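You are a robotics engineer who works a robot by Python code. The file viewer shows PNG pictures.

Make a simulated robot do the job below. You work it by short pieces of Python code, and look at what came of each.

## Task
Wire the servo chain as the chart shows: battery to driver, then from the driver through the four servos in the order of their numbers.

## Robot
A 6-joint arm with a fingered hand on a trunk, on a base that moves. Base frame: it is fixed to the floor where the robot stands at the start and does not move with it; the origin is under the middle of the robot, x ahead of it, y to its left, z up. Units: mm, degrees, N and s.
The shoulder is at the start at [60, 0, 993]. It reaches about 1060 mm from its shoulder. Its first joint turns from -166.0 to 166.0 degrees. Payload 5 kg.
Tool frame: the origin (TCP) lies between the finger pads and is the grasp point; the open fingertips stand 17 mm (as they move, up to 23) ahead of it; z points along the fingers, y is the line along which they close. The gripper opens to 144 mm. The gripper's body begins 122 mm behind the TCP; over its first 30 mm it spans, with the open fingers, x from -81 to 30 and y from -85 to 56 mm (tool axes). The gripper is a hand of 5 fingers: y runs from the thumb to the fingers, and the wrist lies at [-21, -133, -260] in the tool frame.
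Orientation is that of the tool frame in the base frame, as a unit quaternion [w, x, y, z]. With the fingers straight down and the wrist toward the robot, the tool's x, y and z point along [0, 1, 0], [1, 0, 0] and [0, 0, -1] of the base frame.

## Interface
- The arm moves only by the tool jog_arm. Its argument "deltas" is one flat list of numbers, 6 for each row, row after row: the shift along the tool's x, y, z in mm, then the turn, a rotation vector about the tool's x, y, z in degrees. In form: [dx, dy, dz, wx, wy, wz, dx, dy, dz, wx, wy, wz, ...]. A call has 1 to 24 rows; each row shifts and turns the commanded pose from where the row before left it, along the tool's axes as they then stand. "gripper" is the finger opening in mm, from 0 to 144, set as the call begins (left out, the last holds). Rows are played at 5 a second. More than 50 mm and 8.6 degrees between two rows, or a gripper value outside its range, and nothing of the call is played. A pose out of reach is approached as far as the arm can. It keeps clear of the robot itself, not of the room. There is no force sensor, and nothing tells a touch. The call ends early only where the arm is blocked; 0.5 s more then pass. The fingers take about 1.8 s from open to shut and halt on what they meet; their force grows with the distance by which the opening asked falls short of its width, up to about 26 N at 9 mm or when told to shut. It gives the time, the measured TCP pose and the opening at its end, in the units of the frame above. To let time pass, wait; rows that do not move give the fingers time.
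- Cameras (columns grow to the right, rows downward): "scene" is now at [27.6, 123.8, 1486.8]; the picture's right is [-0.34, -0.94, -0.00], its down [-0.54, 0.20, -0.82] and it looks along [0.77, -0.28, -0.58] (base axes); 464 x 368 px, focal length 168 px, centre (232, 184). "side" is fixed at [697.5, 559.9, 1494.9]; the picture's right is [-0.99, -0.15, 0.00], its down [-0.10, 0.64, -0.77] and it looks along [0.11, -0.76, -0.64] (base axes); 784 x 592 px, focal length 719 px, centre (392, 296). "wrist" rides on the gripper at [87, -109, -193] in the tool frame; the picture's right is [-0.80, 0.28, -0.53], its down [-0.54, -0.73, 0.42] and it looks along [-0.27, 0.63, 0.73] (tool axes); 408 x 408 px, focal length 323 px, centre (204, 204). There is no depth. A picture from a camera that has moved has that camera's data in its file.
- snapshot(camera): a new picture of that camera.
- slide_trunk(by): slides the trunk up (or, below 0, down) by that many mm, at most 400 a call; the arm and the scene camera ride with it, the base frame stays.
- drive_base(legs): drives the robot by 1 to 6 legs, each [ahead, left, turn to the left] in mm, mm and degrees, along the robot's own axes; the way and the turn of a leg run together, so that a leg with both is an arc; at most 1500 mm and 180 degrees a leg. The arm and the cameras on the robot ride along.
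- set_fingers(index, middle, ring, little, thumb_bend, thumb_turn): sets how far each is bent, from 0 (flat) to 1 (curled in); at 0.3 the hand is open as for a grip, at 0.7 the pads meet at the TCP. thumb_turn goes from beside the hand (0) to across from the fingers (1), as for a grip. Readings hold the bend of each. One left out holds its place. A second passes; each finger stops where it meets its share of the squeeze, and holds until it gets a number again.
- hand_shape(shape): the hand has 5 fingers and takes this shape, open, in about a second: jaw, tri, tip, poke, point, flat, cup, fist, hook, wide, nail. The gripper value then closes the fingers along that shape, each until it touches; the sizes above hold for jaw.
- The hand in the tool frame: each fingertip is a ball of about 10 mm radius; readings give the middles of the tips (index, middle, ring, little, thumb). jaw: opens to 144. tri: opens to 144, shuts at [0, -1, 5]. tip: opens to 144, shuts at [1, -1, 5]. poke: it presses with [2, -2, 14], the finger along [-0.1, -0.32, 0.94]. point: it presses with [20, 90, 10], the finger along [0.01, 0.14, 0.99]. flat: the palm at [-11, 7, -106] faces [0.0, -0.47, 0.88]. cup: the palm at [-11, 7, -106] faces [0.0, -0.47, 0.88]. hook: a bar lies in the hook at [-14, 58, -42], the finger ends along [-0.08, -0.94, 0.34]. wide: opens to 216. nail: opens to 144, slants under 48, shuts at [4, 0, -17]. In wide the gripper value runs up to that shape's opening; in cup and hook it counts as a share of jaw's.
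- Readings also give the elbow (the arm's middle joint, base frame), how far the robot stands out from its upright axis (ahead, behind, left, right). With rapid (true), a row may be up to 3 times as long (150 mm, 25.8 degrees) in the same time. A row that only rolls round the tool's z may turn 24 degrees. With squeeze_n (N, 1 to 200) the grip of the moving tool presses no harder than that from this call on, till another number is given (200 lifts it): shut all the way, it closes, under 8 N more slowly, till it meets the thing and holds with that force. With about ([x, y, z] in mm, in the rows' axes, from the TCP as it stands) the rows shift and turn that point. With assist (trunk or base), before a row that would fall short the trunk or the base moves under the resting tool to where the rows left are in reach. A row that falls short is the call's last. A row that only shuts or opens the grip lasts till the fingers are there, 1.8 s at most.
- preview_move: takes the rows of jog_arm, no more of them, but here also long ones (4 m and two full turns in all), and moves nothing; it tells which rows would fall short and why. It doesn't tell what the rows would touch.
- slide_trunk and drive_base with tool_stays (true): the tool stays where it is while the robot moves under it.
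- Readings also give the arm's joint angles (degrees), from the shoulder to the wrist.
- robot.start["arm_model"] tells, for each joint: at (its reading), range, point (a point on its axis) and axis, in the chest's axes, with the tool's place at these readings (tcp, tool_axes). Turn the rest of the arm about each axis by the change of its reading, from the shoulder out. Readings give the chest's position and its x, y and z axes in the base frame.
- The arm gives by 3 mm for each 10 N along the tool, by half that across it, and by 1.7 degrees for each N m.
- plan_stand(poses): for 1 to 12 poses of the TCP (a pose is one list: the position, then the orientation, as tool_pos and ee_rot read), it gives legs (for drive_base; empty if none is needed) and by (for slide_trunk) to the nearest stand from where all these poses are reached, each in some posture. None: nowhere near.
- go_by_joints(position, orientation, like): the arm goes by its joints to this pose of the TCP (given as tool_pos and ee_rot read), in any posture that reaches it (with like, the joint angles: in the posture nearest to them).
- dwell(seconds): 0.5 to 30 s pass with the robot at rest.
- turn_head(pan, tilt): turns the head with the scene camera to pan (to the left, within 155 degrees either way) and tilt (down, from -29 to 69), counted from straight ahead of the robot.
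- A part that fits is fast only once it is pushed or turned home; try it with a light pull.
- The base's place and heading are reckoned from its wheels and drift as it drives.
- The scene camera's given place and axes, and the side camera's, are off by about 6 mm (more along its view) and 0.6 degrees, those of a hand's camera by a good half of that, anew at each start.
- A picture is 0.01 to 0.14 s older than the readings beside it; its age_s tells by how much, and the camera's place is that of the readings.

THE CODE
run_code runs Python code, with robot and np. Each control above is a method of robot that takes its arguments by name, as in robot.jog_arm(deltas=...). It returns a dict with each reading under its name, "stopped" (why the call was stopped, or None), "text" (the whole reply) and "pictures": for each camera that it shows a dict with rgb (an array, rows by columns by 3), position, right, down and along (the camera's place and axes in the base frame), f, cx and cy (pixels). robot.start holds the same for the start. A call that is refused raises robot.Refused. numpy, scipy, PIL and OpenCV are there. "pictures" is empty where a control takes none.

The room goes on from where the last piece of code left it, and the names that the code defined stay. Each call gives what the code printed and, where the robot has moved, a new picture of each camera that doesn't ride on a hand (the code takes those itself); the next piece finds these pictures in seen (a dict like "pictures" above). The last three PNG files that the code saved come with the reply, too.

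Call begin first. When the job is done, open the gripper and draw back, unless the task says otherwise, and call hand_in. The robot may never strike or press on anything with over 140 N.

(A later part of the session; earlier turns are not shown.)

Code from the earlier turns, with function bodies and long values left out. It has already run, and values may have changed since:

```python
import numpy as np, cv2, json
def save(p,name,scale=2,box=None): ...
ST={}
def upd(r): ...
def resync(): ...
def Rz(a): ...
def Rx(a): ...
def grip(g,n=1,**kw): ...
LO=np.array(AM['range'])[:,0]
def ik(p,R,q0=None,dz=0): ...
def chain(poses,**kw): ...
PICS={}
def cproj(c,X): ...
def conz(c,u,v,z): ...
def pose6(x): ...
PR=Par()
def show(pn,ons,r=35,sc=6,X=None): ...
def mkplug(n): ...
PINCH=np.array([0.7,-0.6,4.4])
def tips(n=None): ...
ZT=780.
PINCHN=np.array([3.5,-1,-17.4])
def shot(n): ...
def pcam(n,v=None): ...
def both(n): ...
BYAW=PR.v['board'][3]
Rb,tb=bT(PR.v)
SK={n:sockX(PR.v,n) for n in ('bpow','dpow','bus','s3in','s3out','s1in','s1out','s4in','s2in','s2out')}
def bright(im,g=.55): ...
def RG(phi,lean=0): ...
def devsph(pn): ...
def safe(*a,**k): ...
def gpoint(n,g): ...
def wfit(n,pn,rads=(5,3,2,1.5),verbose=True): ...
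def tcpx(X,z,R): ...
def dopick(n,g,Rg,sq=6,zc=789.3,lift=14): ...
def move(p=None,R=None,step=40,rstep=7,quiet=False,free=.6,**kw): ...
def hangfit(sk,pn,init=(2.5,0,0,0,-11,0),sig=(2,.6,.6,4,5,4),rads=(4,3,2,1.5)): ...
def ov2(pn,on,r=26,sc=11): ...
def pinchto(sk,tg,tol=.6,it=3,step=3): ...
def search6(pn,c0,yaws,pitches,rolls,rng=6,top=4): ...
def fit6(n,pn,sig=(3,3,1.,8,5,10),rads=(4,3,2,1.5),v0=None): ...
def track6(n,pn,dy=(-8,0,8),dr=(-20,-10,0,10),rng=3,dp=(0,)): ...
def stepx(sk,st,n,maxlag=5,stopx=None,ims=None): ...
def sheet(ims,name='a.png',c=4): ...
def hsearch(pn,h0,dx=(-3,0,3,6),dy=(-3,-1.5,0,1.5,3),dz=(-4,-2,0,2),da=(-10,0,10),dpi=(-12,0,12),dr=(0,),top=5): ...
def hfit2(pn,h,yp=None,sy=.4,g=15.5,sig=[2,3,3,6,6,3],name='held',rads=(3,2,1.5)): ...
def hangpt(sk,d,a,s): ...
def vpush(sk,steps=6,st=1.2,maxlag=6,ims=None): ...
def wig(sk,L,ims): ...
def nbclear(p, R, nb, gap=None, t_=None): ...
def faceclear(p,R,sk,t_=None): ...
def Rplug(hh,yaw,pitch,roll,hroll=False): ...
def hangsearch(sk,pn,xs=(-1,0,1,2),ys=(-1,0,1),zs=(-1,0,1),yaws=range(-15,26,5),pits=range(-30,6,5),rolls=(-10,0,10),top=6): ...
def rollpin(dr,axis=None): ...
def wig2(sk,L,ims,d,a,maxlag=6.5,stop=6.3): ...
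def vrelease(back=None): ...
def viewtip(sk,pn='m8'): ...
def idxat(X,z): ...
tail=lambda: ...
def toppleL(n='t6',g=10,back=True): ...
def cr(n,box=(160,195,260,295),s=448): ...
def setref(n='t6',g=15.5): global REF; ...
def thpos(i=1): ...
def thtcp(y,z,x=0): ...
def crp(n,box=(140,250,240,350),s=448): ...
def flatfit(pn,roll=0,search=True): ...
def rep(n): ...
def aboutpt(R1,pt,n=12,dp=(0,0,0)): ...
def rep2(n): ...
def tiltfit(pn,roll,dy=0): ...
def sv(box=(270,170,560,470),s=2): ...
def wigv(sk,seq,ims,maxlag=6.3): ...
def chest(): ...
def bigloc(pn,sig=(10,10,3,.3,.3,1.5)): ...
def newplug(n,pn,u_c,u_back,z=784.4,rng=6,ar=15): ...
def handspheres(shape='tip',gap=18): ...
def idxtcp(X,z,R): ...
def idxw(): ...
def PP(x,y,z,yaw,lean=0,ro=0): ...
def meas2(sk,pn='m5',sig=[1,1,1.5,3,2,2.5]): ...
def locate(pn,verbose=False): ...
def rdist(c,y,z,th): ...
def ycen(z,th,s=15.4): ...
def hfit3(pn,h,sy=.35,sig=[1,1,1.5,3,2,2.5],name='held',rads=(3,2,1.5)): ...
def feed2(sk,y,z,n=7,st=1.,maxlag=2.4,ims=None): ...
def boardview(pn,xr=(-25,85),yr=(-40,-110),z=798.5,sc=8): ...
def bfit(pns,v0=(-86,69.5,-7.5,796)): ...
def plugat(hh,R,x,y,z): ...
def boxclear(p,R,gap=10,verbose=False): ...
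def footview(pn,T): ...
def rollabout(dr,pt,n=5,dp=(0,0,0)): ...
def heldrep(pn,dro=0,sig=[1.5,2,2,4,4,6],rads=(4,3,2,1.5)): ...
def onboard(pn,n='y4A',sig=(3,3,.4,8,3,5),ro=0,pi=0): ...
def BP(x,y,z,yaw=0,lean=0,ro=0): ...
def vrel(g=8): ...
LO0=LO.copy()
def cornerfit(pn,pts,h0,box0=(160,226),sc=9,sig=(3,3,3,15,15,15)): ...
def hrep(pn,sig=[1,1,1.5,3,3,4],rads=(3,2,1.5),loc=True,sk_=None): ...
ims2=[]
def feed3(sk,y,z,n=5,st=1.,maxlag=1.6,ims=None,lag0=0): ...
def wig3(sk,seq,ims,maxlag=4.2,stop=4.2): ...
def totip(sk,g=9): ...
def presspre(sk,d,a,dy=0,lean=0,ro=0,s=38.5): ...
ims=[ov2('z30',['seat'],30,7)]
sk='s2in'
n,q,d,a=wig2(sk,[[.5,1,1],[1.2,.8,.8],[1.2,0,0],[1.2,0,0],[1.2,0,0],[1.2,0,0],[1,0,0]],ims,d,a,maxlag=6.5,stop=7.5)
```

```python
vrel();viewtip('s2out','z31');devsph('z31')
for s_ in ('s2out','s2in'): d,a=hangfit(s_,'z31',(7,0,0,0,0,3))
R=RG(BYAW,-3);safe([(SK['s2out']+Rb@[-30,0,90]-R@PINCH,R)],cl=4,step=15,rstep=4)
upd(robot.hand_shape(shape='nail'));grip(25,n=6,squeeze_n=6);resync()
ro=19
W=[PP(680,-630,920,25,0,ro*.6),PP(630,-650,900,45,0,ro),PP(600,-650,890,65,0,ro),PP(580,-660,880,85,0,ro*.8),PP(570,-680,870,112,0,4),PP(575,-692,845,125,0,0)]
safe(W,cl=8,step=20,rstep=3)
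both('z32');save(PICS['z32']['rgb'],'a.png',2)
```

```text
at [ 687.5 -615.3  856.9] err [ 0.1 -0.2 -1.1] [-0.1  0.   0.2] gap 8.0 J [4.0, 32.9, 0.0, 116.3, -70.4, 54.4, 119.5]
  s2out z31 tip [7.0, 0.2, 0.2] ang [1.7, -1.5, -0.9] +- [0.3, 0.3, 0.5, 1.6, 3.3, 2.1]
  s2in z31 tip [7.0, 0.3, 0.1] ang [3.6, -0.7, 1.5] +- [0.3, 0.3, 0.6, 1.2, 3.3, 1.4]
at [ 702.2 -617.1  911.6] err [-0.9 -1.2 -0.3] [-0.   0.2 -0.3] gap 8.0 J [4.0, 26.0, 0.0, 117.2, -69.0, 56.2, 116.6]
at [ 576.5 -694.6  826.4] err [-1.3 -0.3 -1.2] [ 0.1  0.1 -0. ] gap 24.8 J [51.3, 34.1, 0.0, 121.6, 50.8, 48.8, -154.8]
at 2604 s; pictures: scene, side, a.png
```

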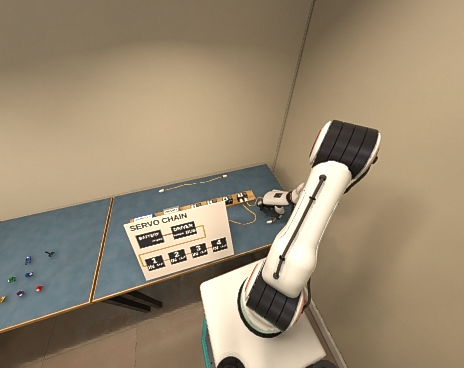

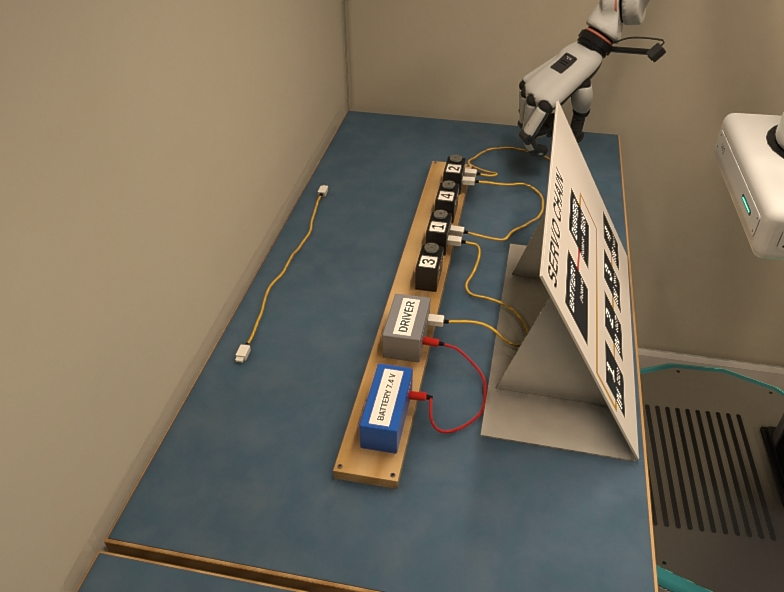

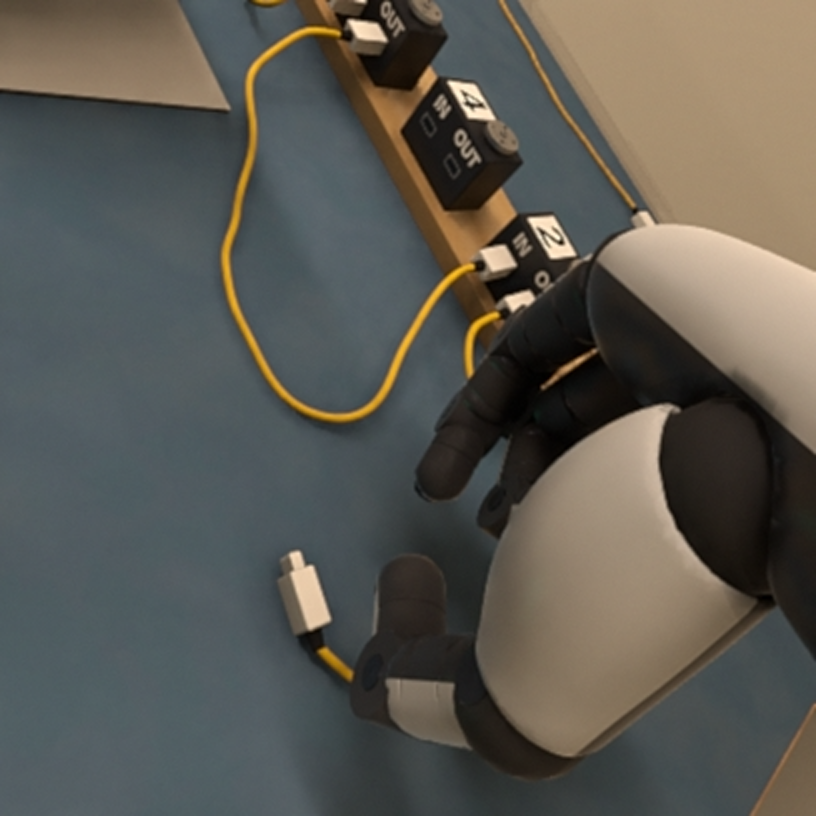

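```python
c=pcam('z32');X=conz(c,152,298,786);Y=conz(c,157,318,786);print(X,np.degrees(np.arctan2(*(X-Y)[1::-1])))
L=search6('z32',X,range(60,100,8),(0,10,-10),range(-90,90,20),rng=6)
for l in L[:6]: print(np.round(l,1))
ims=[]
for l in L[:1]+[l for l in L if abs(l[6]-L[0][6])>35][:1]:
    v=fit6('y4B','z32',v0=l[1:],rads=(3,2,1.5));print(np.round(v,1));ims.append(bright(show('z32',['y4B'],36,10),.8))
sheet(ims,'a.png',2)
```

```text
[ 551.5 -691.   786. ] 75.34112731255324
[ 648.   552.6 -680.   787.4   84.     0.    30. ]
[ 645.   554.1 -683.3  785.6   76.     0.   -10. ]
[ 644.   551.1 -680.5  788.1   76.    10.   -70. ]
[ 642.   554.1 -680.3  785.6   76.     0.   -10. ]
[ 641.   554.1 -680.3  787.4   76.     0.    30. ]
[ 640.   554.1 -680.3  787.1   76.     0.   -90. ]
[ 552.2 -681.3  787.5   81.4   -4.    34.8]
[ 552.5 -681.6  786.1   79.2    0.2  -24. ]
at 2604 s; pictures: a.png
```

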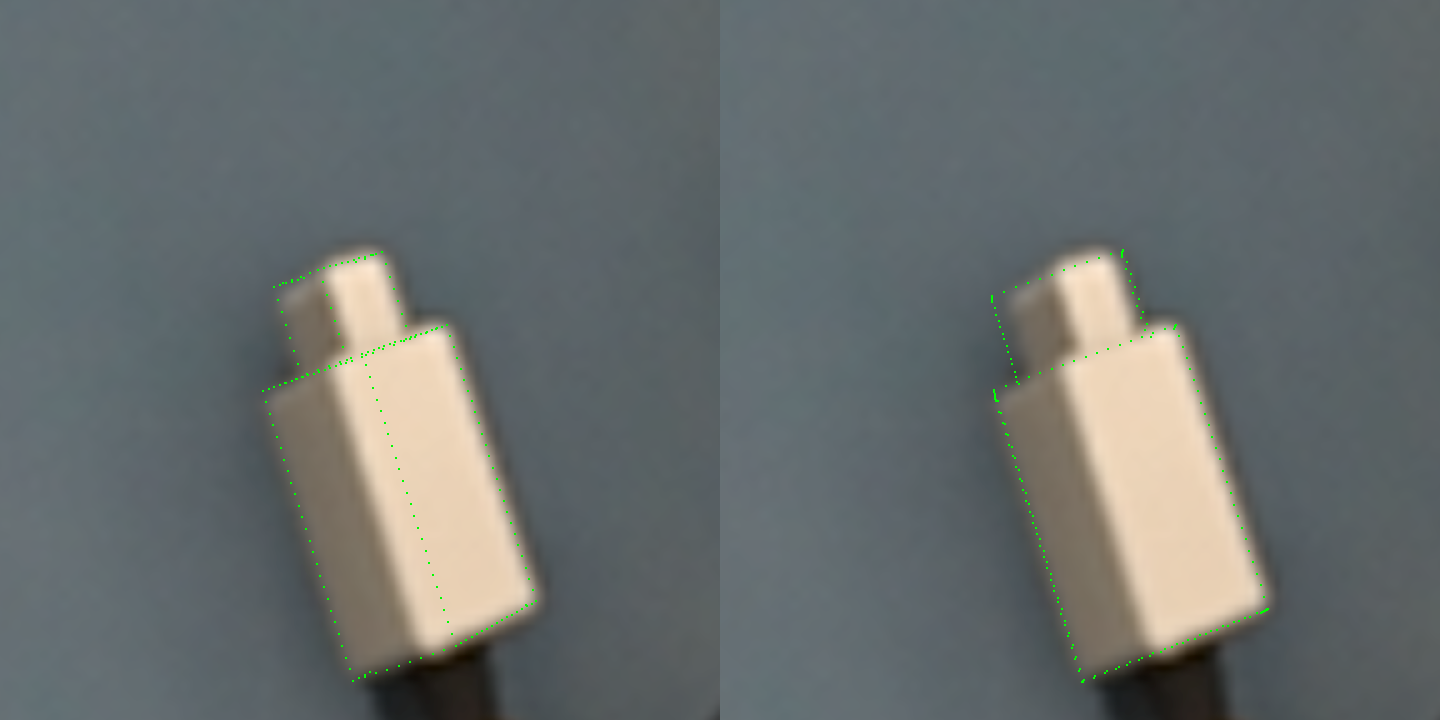

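```python
v=fit6('y4B','z32',v0=[552.5,-681.5,787.1,79,0,90],rads=(3,2,1.5));print(np.round(v,1))
ims=[]
for pn in ('z16','z17','z20','z21','z22','z23','z24','z25','z26','z29'):
    u=cproj(pcam(pn),np.array([560,-685,785.]));print(pn,np.round(u))
    x0,y0=int(np.clip(u[0]-40,0,328)),int(np.clip(u[1]-40,0,328))
    im=cv2.resize(bright(PICS[pn]['rgb'][y0:y0+80,x0:x0+80],.8),(380,380),interpolation=cv2.INTER_CUBIC).copy();cv2.putText(im,pn,(5,25),0,.9,(255,0,0),2);ims.append(im)
sheet(ims,'a.png',5)
ims=[]
for pn in ('z16','z20','z21','z22','z23','z24','z25','z26','z29','z32'):
    im=cv2.resize(bright(PICS['S'+pn]['rgb'][110:205,460:565],.8),(380,344),interpolation=cv2.INTER_CUBIC).copy();cv2.putText(im,pn,(5,25),0,.9,(255,0,0),2);ims.append(im)
sheet(ims,'b.png',5)
```

```text
[ 551.9 -681.5  787.4   79.6   -0.6   91. ]
z16 [340. 197.]
z17 [397. 170.]
z20 [323. 191.]
z21 [293. 243.]
z22 [277. 302.]
z23 [230. 606.]
z24 [252. 487.]
z25 [289. 362.]
z26 [342. 274.]
z29 [279. 273.]
at 2604 s; pictures: a.png, b.png
```

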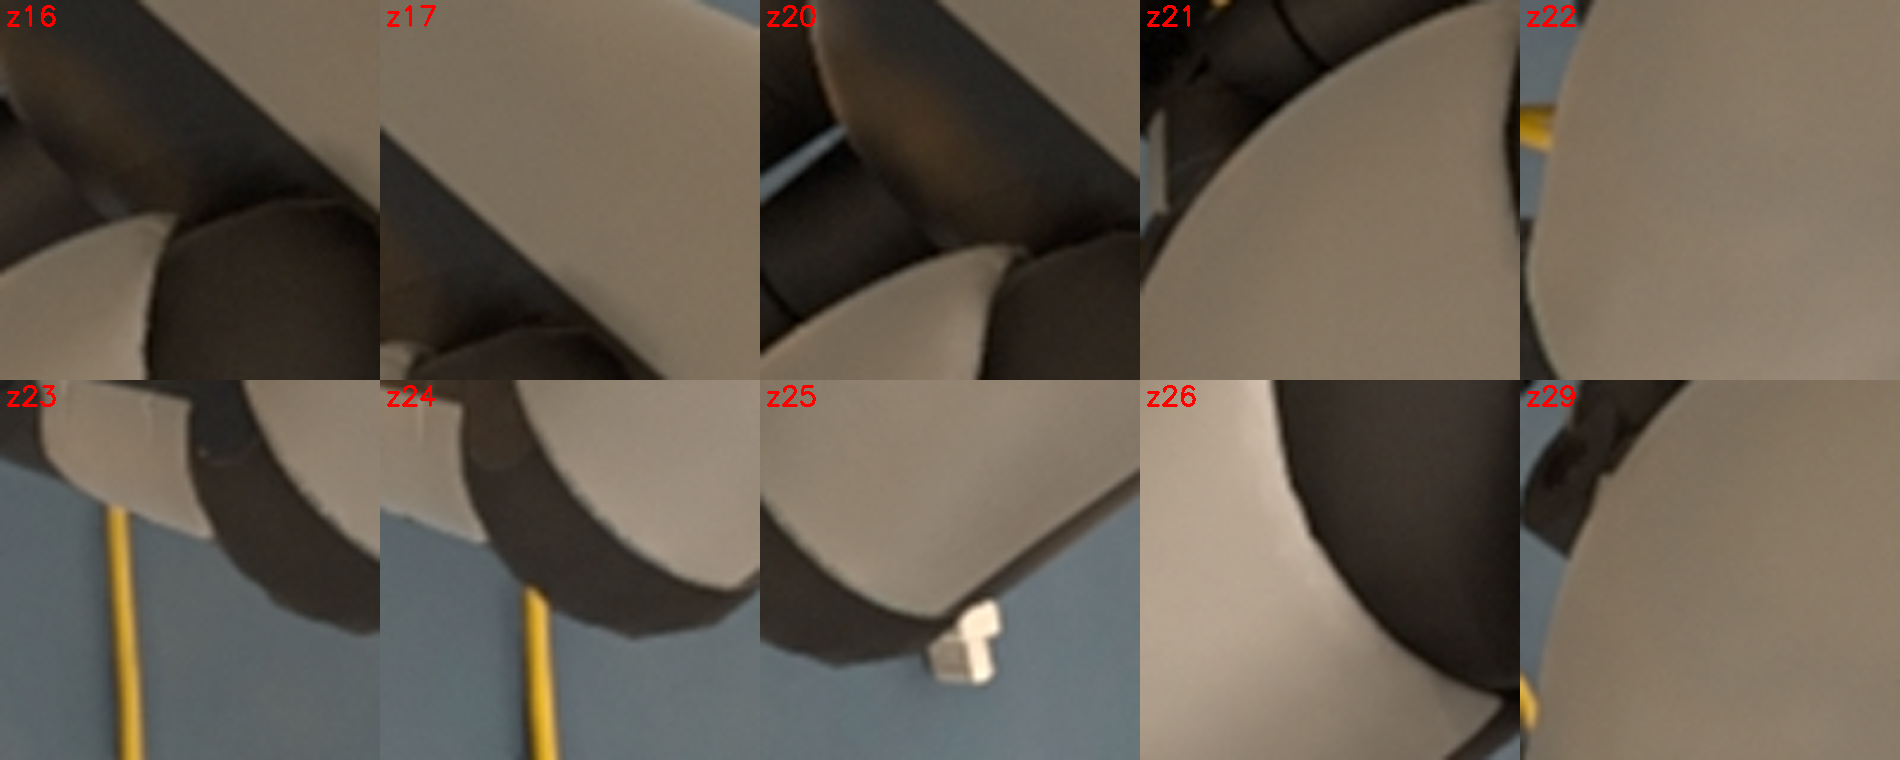

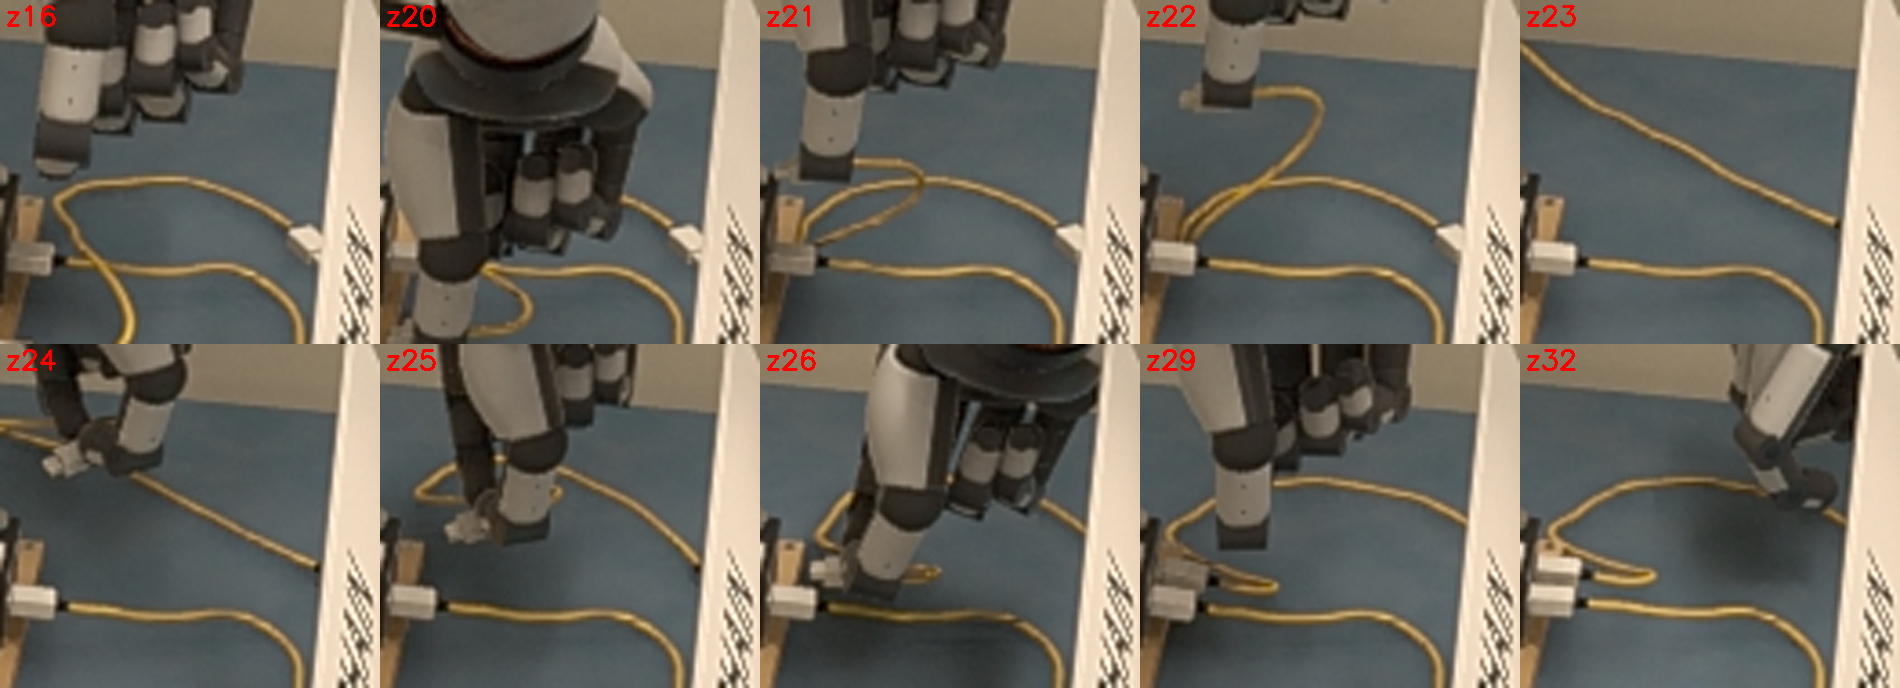

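```python
LO[6]=-260
q00=np.array(ST['r']['joint angles'])
for x,y in ((550,-694),(562,-698),(585,-700)):
  for ro in (0,3,6,10):
    row=[]
    for yaw in (70,80,90,100):
        p,R=PP(x,y,792,yaw,0,ro);q,e=ik(p,R,q00);row.append('%4d %3d %4d'%(q[4],q[5],q[6]))
    print(x,y,ro,'   '.join(row))
LO[:]=LO0
```

```text
550 -694 0  139  38 -186    123  37 -182    107  37 -177     91  38 -172
550 -694 3  140  32 -182    123  32 -177    106  33 -171     90  34 -166
550 -694 6  139  27 -177    121  27 -171    104  28 -165     87  30 -160
550 -694 10  136  20 -169    116  21 -161     98  23 -155     82  26 -150
562 -698 0  140  37 -184    124  36 -180    107  36 -175     91  38 -169
562 -698 3  140  31 -180    123  31 -175    105  32 -169     89  34 -164
562 -698 6  139  25 -175    121  26 -169    103  28 -163     86  30 -158
562 -698 10  135  18 -167    115  20 -158     96  22 -151     80  25 -147
585 -700 0  142  34 -182    125  34 -177    107  35 -172     91  37 -166
585 -700 3  142  29 -178    123  29 -172    105  30 -166     89  33 -160
585 -700 6  140  23 -173    121  24 -165    102  26 -158     85  29 -153
585 -700 10  135  16 -163    113  18 -153     94  21 -146     78  25 -142
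at 2604 s; pictures: none, as the robot has not moved
```

```python
grip(34,n=3)
R=RG(87)@Rx(4);G=gpoint('y4B',11);lf=Rz(79.6)@[0,1,0]
W=[PP(570,-700,845,105,0,3),(tcpx(G[:2]-lf[:2]*10,822,R)-Rz(87)@[8,0,0],R)]
for m,q in chain(W,step=12,rstep=3): print('  ',{k:m[k] for k in ('chart','table','rwall','dev','jump','err','j6')},np.round(q))
safe(W,cl=8,step=10,rstep=2.5)
shot('z33');v=fit6('y4B','z33',rads=(4,3,2,1.5));print(np.round(v,1),tips().tolist())
save(bright(show('z33',['y4B'],45,7),.8),'a.png',1)
```

```text
{'chart': 209, 'table': 53, 'rwall': 43, 'dev': 103, 'jump': 3, 'err': np.float64(0.0), 'j6': 36} [  50.   30.    0.  129.   71.   36. -149.]
   {'chart': 175, 'table': 30, 'rwall': 76, 'dev': 107, 'jump': 5, 'err': np.float64(0.0), 'j6': 29} [  49.   31.    0.  134.  102.   29. -160.]
at [ 557.9 -704.9  804.6] err [-1.   0.7  0. ] [-0.2  0.1 -0.3] gap 31.1 J [49.2, 30.8, 0.0, 134.3, 103.4, 28.7, -161.3]
[ 551.8 -679.9  786.9   79.6    0.1   92.5] [[3.3, 28.2, -15.8], [2.8, -28.0, -17.5]]
at 2610 s; pictures: scene, side, a.png
```

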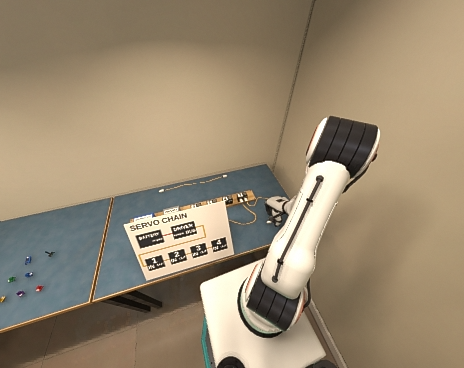

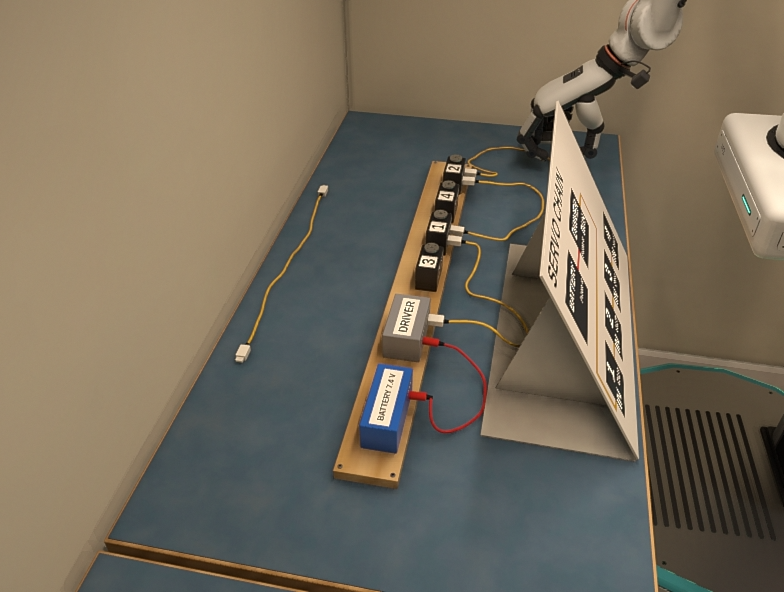

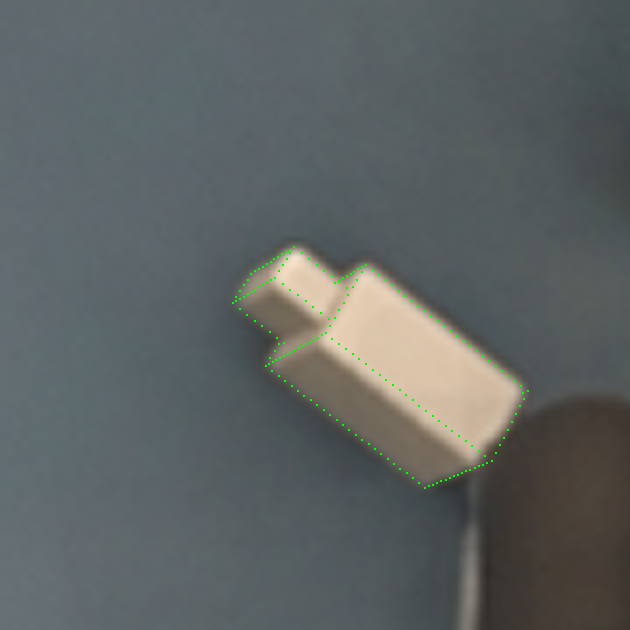

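```python
v=PR.v['y4B'];lf=Rz(v[3])@[0,1,0];fw=Rz(v[3])@[1,0,0];G=gpoint('y4B',12.5);TH=tips()[1].copy()
def thp(y,z): 
    X=G+lf*y;X[2]=z;return X-R@TH
def thnow(): X=ST['p']+ST['R']@tips()[1]-G;return np.round([X@fw,X@lf,X[2]+G[2]],1)
move(thp(17,815),R,step=5,quiet=True);move(thp(16,803.3),R,step=3,quiet=True);print(thnow())
ims=[]
for y,z in ((11.5,803.3),(9.5,804.6),(7.5,805.6),(5.5,806),(3,805.8)):
    move(thp(y,z),R,step=1,quiet=True,free=0);print(thnow());shot('z34');ims.append(crp('z34',(140,210,260,330),380))
sheet(ims,'a.png',5)
```

```text
[ -0.2  15.2 802.5]
[  0.1  11.4 803.9]
[  1.    9.2 805.5]
[ -0.2   8.7 806.7]
[ -1.7   5.  807.3]
[ -0.3   2.  804.7]
at 2618 s; pictures: scene, side, a.png
```

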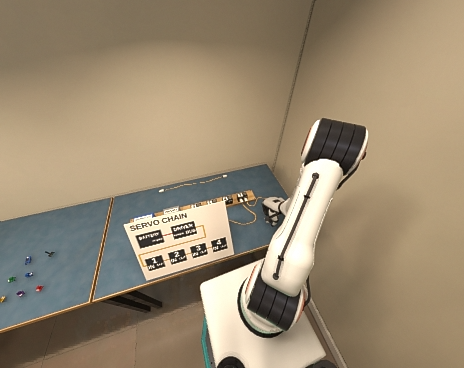

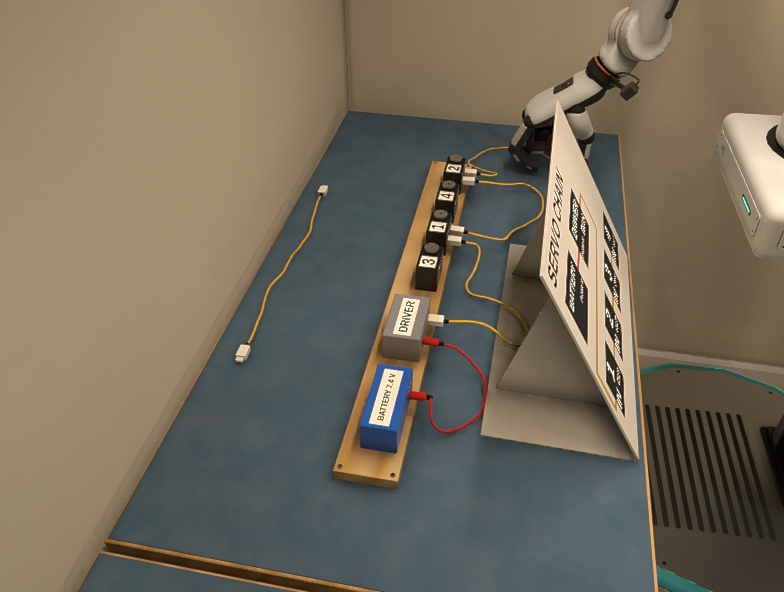

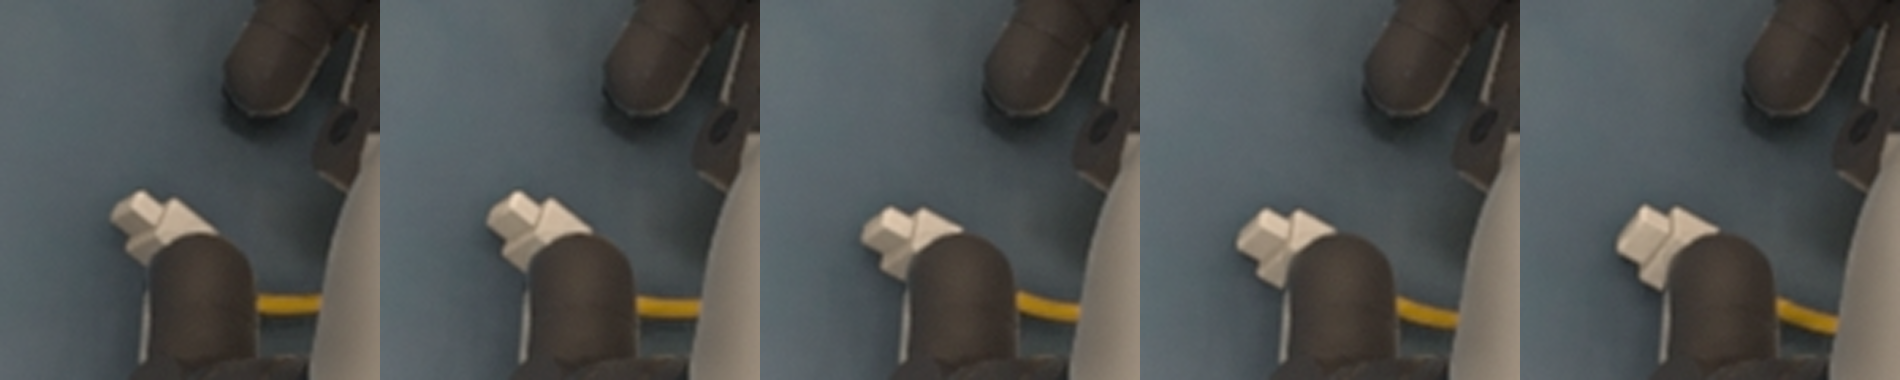

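```python
ims=[]
for y,z in ((.5,806),(-2,805.5),(-4,805)):
    move(thp(y,z),R,step=1,quiet=True,free=0);print(thnow());shot('z34');ims.append(crp('z34',(140,210,260,330),380))
move(thp(2,808),R,step=2,quiet=True,free=0);shot('z34');ims.append(crp('z34',(140,210,260,330),380))
move(thp(6,822)-fw*8,R,step=4,quiet=True);shot('z35');ims.append(crp('z35',(140,210,260,330),380))
sheet(ims,'a.png',5)
```

```text
[ -0.4   0.7 806. ]
[ -0.6  -2.5 805.7]
[ -0.7  -3.9 805.8]
at 2623 s; pictures: scene, side, a.png
```

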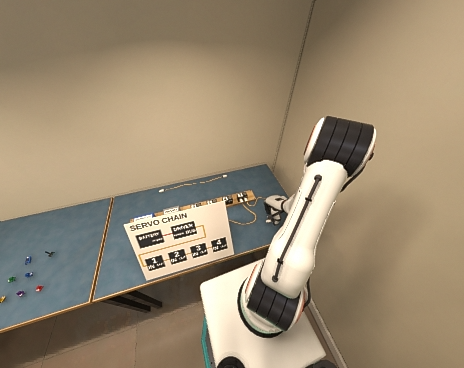

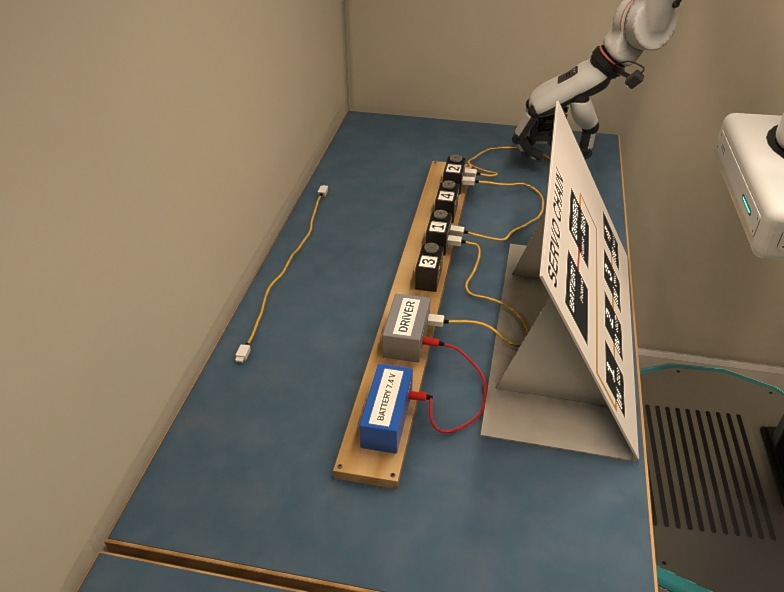

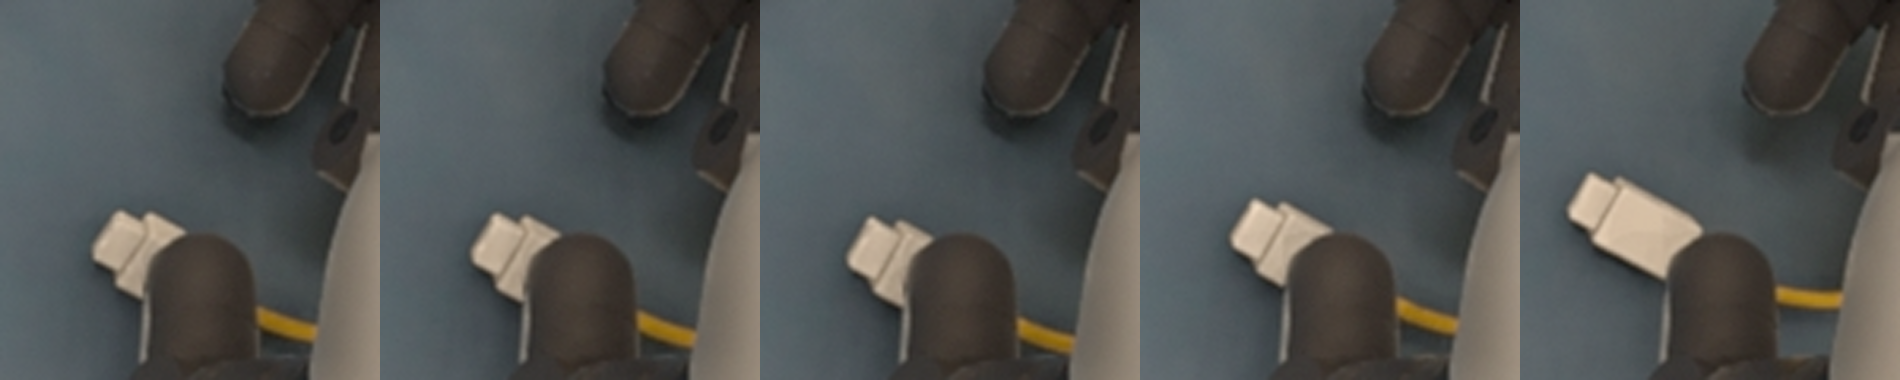

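```python
c=pcam('z35');X=conz(c,140+(1645-1520)*120/380,210+230*120/380,787)
L=search6('z35',X,range(76,100,6),(0,8,-8),range(-90,90,15),rng=3)
for l in L[:4]: print(np.round(l,1))
ims=[]
for l in L[:1]+[l for l in L if abs(l[6]-L[0][6])>25][:1]:
    v=fit6('y4B','z35',v0=l[1:],rads=(3,2,1.5));print(np.round(v,1));ims.append(bright(show('z35',['y4B'],30,11),.8))
sheet(ims,'a.png',2)
```

```text
[ 825.   559.7 -681.8  786.    88.     8.    15. ]
[ 823.   559.7 -681.7  788.1   88.     0.   -45. ]
[ 823.   559.7 -681.7  787.4   88.     0.   -30. ]
[ 818.   559.7 -681.8  787.3   88.     8.   -30. ]
[ 560.  -682.1  786.    87.9    7.9   19.7]
[ 559.  -681.4  788.5   87.6    3.2  -28.2]
at 2623 s; pictures: a.png
```

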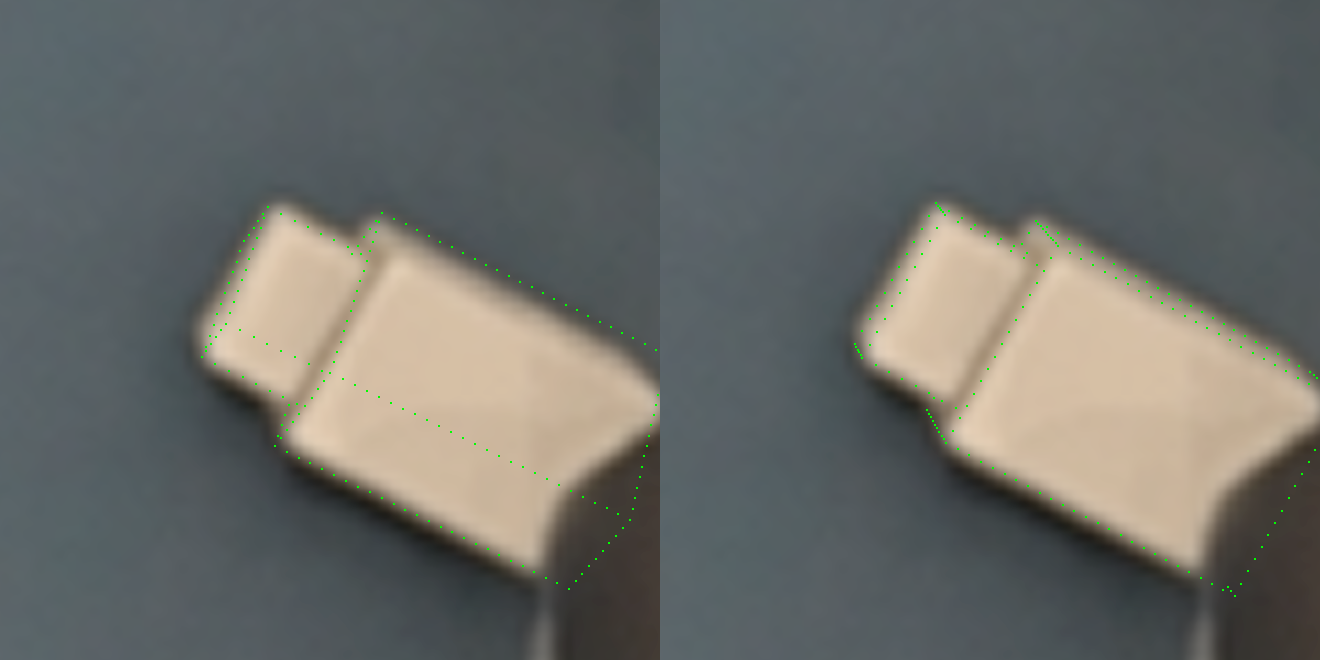

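```python
v=fit6('y4B','z35',v0=[559,-681.5,788,87.6,0,-38],sig=(3,3,.5,8,3,5),rads=(2,1.5));print(np.round(v,1))
Rp,tp=pose6(v);C=tp+Rp@[-15.5,7.1,-4.4];print(C);C[2]=0
lf=Rz(v[3])@[0,1,0];fw=Rz(v[3])@[1,0,0];R=RG(90)@Rx(3)
grip(11,n=4,squeeze_n=4);print(tips().tolist(),ST['r']['finger_gap'])
IN_=tips()[0]+[0,-6.5,11.5]
def inp(y,z): return C+lf*y+[0,0,ZT+z]-R@IN_
def innow(): X=ST['p']+ST['R']@(tips()[0]+[0,-6.5,11.5])-C;return np.round([X@fw,X@lf,X[2]-ZT],1)
for m,q in chain([(inp(-3,24),R),(inp(-16,-3),R)],step=5,rstep=3): print('  ',{k:m[k] for k in ('table','err','j6')},np.round(q))
move(inp(-3,25),R,step=4,quiet=True);move(inp(-3,18),R,step=2,quiet=True);print(innow())
ims=[]
for y,z in ((-3.5,15),(-6,13),(-8.5,10.8),(-10.5,8.5)):
    move(inp(y,z),R,step=1,quiet=True,free=0);print(innow());shot('z36');ims.append(crp('z36',(160,220,250,310),450))
sheet(ims,'a.png',4)
```

```text
[ 559.3 -681.5  787.9   88.1    1.9  -29. ]
[ 554.7 -697.1  781.1]
[[4.4, 16.4, -15.9], [3.2, -16.9, -17.4]] 11.9
   {'table': 26, 'err': np.float64(0.0), 'j6': 29} [  51.   31.    0.  135.  100.   32. -165.]
   {'table': -1, 'err': np.float64(0.0), 'j6': 32} [  50.   37.    0.  132.  106.   33. -170.]
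[-0.9 -2.5 18.1]
[-0.9 -3.3 14.1]
[ 0.5 -6.9 12.4]
[ 1.1 -8.7  9.8]
[  0.3 -10.1   8.4]
at 2632 s; pictures: scene, side, a.png
```

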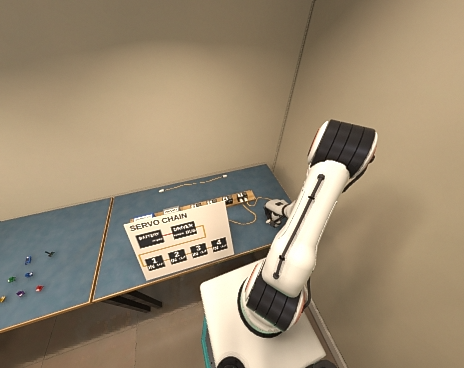

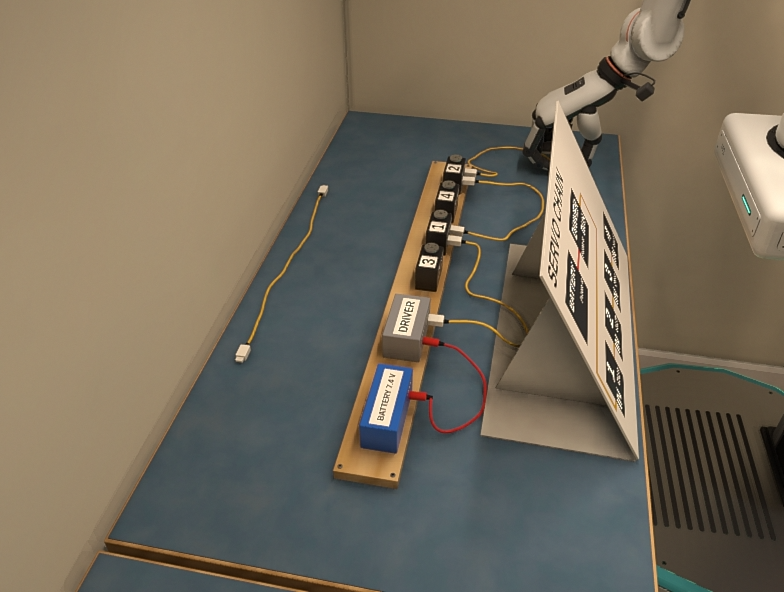

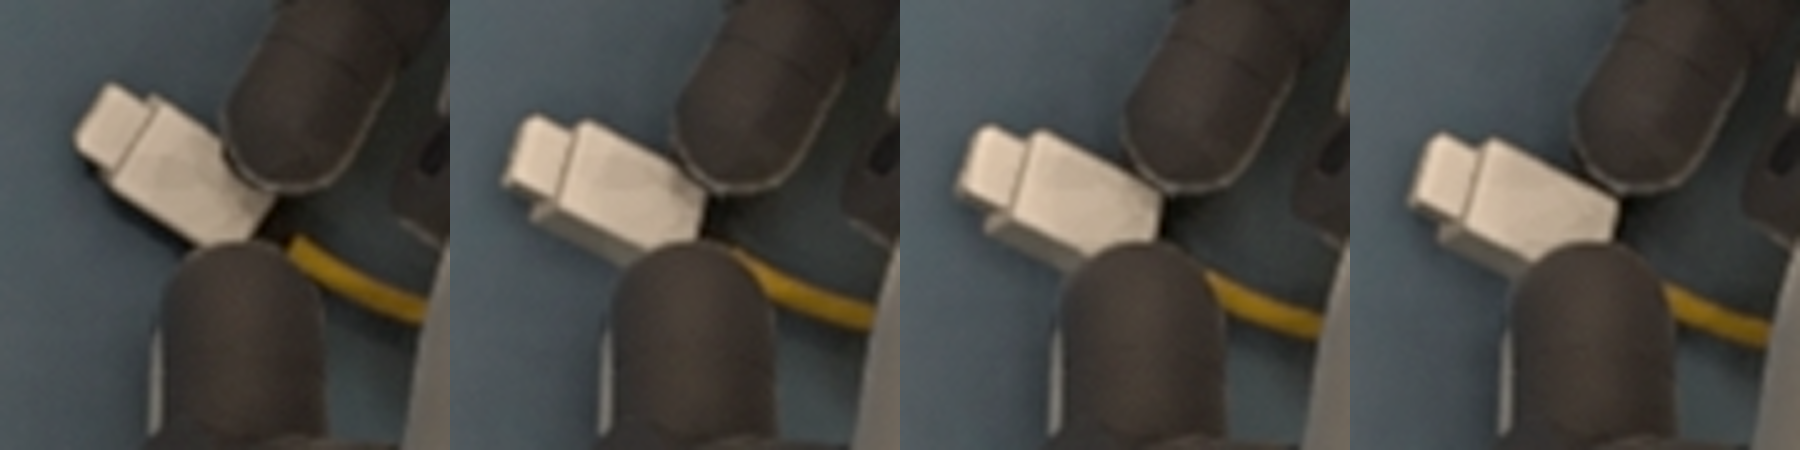

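```python
move(inp(-9,24)-fw*8,R,step=3,quiet=True);shot('z37')
v=track6('y4B','z37',dy=(-8,0,8),dr=(0,15,30),rng=6);print(np.round(v,1))
save(bright(show('z37',['y4B'],30,11),.8),'a.png',1)
```

```text
[ 555.6 -679.4  786.8   93.2    6.9  -26.6]
at 2633 s; pictures: scene, side, a.png
```

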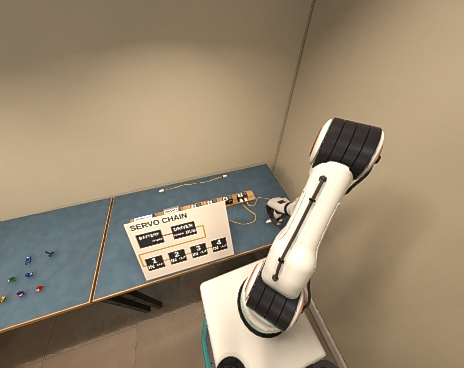

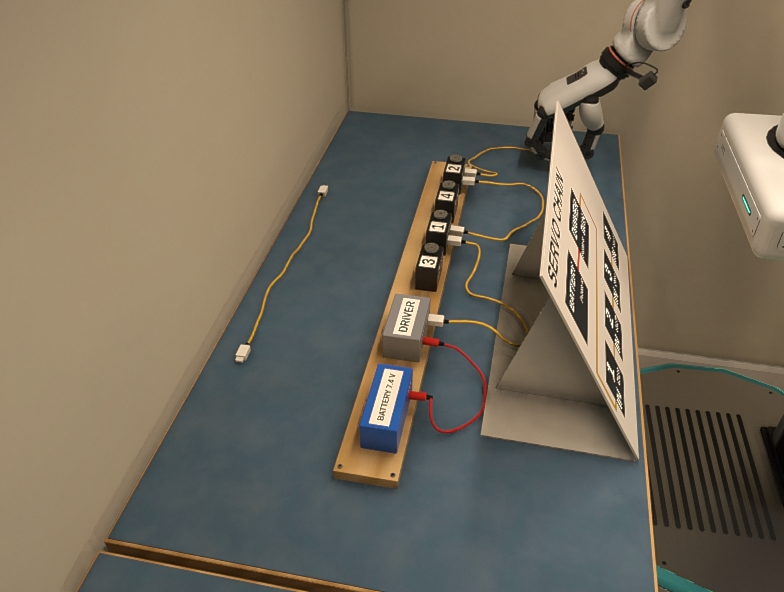

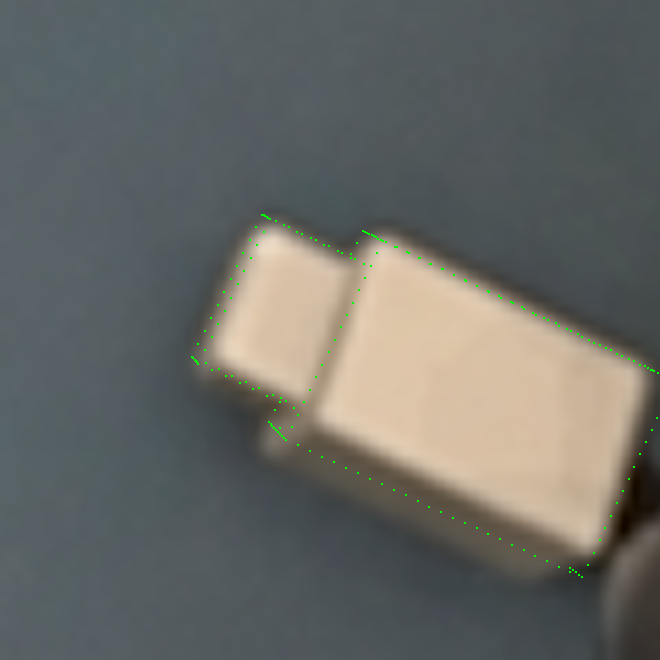

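```python
PR.add('y4B',[556,-680,784.4,92,0,0],[4,4,.01,8,.01,.01]);mkplug('y4B');wfit('y4B','z37');i0=bright(show('z37',['y4B'],30,7),.8)
grip(25,n=3,squeeze_n=6)
yw=max(PR.v['y4B'][3],92);R=RG(yw)@Rx(2)
q,e=ik(tcpx(gpoint('y4B',16.5),788.3,R),R);print(np.round(q,1),e)
move(tcpx(gpoint('y4B',24),806,R),R,step=10,quiet=True);shot('w1');wfit('y4B','w1')
h0,ims=dopick('y4B',16.5,R,zc=788.3)
im=heldrep('z38',sig=[1.5,2,2,4,4,6]);sheet([cv2.resize(i0,(492,420)),im],'a.png',2)
```

```text
y4B @ z37 [ 555.8 -680.2  784.4   95.9   -0.     0. ]
[  51.3   37.8    0.   131.    97.5   35.1 -170.1] 8.263896747244726e-07
  y4B @ w1 [ 556.  -680.7  784.4   96.2   -0.     0. ]
ball z 790.1 791.5 gap 12.1 [[3.9, 15.0, -16.8], [4.1, -16.4, -18.6]]
  y4B @ g0 [ 555.6 -681.2  784.4   98.8   -0.     0. ]
in hand [19.6  3.2 10.7  3.   0.3 -1.9]
  held@ g1 [18.9, 3.3, 9.1, 4.4, 2.0, -1.5] +- [0.3, 0.3, 0.6, 1.4, 1.5, 2.1] gap 11.3
  held@ z38 [17.9, 1.8, 7.0, 7.1, 2.8, -4.4] +- [0.4, 0.4, 0.8, 1.6, 1.5, 2.8] gap 11.3
   world ang [106.5   2.4  -2.4] pos [-176.2  -90.3  791.1] lag [ 1.  -0.4  0.2]
at 2642 s; pictures: scene, side, a.png
```

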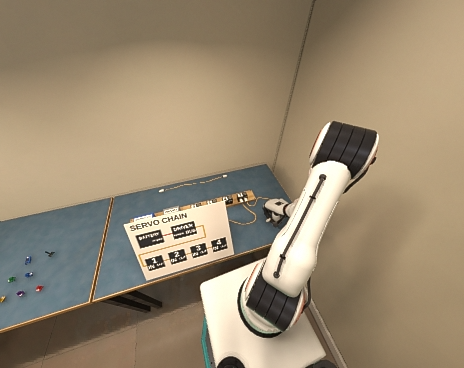

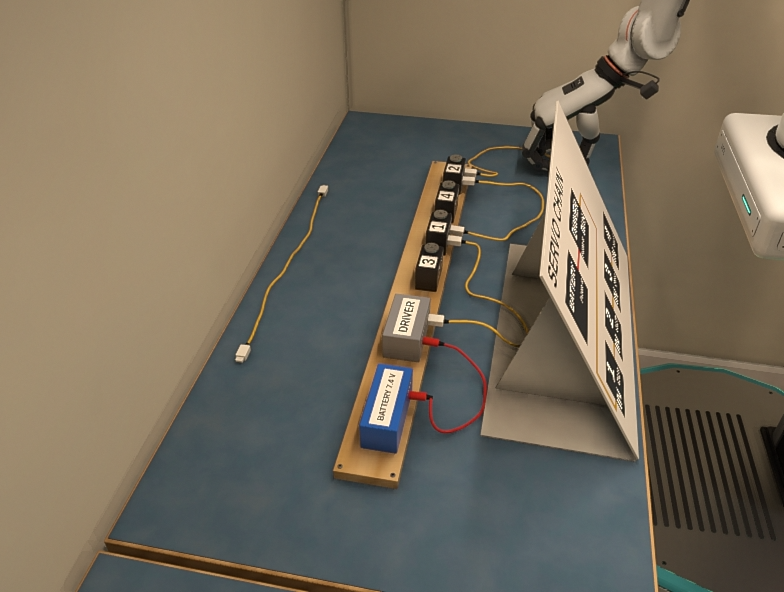

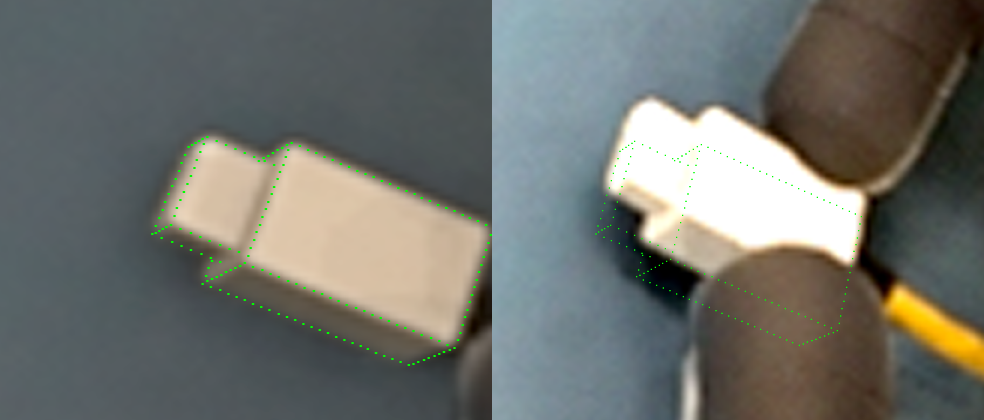

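```python
PR.v['held']=np.array([20.3,-.3,11,1,2,1.]);grip(0,n=2,squeeze_n=8)
im=heldrep('z38',sig=[1.5,2,2,4,4,6]);ims=[im]
ro=19
W=[PP(560,-690,830,96,0,5),PP(570,-650,880,85,0,ro*.8),PP(600,-620,895,65,0,ro),PP(640,-580,905,45,0,ro)]
W2=[PP(690,-530,915,22,-4,10),PP(720,-470,915,5,-9,3)]
for m,q in chain(W+W2,step=12,rstep=3): print('  ',{k:m[k] for k in ('chart','table','rwall','dev','jump','err','j6')},np.round(q))
safe(W,cl=8,step=15,rstep=3);ims2=[sv((400,100,620,260),4)]
safe(W2,cl=8,step=15,rstep=3);ims2.append(sv((400,100,620,260),4))
ims.append(heldrep('z39',sig=[1.5,2,2,4,4,6]))
sheet(ims,'a.png',2);sheet(ims2,'b.png',2)
```

```text
held@ z38 [20.9, 0.3, 12.0, 2.5, 0.6, 4.3] +- [0.3, 0.4, 0.6, 0.8, 1.0, 1.0] gap 10.4
   world ang [101.8   0.3   6.3] pos [-175.1  -87.1  795.7] lag [ 1.1 -0.3 -0.1]
   {'chart': 186, 'table': 20, 'rwall': 93, 'dev': 108, 'jump': 5, 'err': np.float64(0.0), 'j6': 30} [  49.   30.    0.  133.   87.   30. -153.]
   {'chart': 129, 'table': 46, 'rwall': 110, 'dev': 99, 'jump': 16, 'err': np.float64(0.0), 'j6': 16} [ 37.  19.   0. 135.  52.  16. -89.]
   {'chart': 74, 'table': 87, 'rwall': 152, 'dev': 84, 'jump': 13, 'err': np.float64(0.0), 'j6': 13} [ 27.  17.   0. 133.  -0.  14.  -9.]
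   {'chart': 64, 'table': 101, 'rwall': 169, 'dev': 74, 'jump': 10, 'err': np.float64(0.0), 'j6': 15} [ 17.  17.   0. 130. -32.  22.  47.]
   {'chart': 43, 'table': 111, 'rwall': 206, 'dev': 69, 'jump': 8, 'err': np.float64(0.0), 'j6': 22} [  2.  19.   0. 128. -63.  33. 106.]
   {'chart': 1, 'table': 122, 'rwall': 278, 'dev': 62, 'jump': 5, 'err': np.float64(0.0), 'j6': 35} [-12.  25.   0. 121. -69.  51. 130.]
{'chart': 186, 'dev': 108, 'table': 25, 'wall': 389, 'rwall': 95, 'jump': 7, 'err': np.float64(0.0), 'j6': 30} [  48.7   29.7    0.   132.8   87.1   29.9 -153.2]
{'chart': 129, 'dev': 99, 'table': 54, 'wall': 374, 'rwall': 120, 'jump': 30, 'err': np.float64(0.0), 'j6': 16} [ 36.7  18.5   0.  134.8  51.5  16.  -88.9]
{'chart': 74, 'dev': 84, 'table': 89, 'wall': 346, 'rwall': 153, 'jump': 22, 'err': np.float64(0.0), 'j6': 13} [ 27.2  16.9   0.  132.8  -0.   14.3  -9.4]
{'chart': 64, 'dev': 74, 'table': 102, 'wall': 319, 'rwall': 173, 'jump': 17, 'err': np.float64(0.0), 'j6': 15} [ 16.9  17.3   0.  129.8 -32.2  21.6  46.7]
NOT MOVED
Traceback (most recent call last):
  File "code534", line 7, in <module>
    safe(W,cl=8,step=15,rstep=3);ims2=[sv((400,100,620,260),4)]
    ~~~~^^^^^^^^^^^^^^^^^^^^^^^^
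  File "code78", line 4, in safe
    if not _safe(*a,**k): raise Halt('safe')
                          ^^^^^^^^^^^^^^^^^^
Halt: safe
at 2642 s; pictures: scene, side
```

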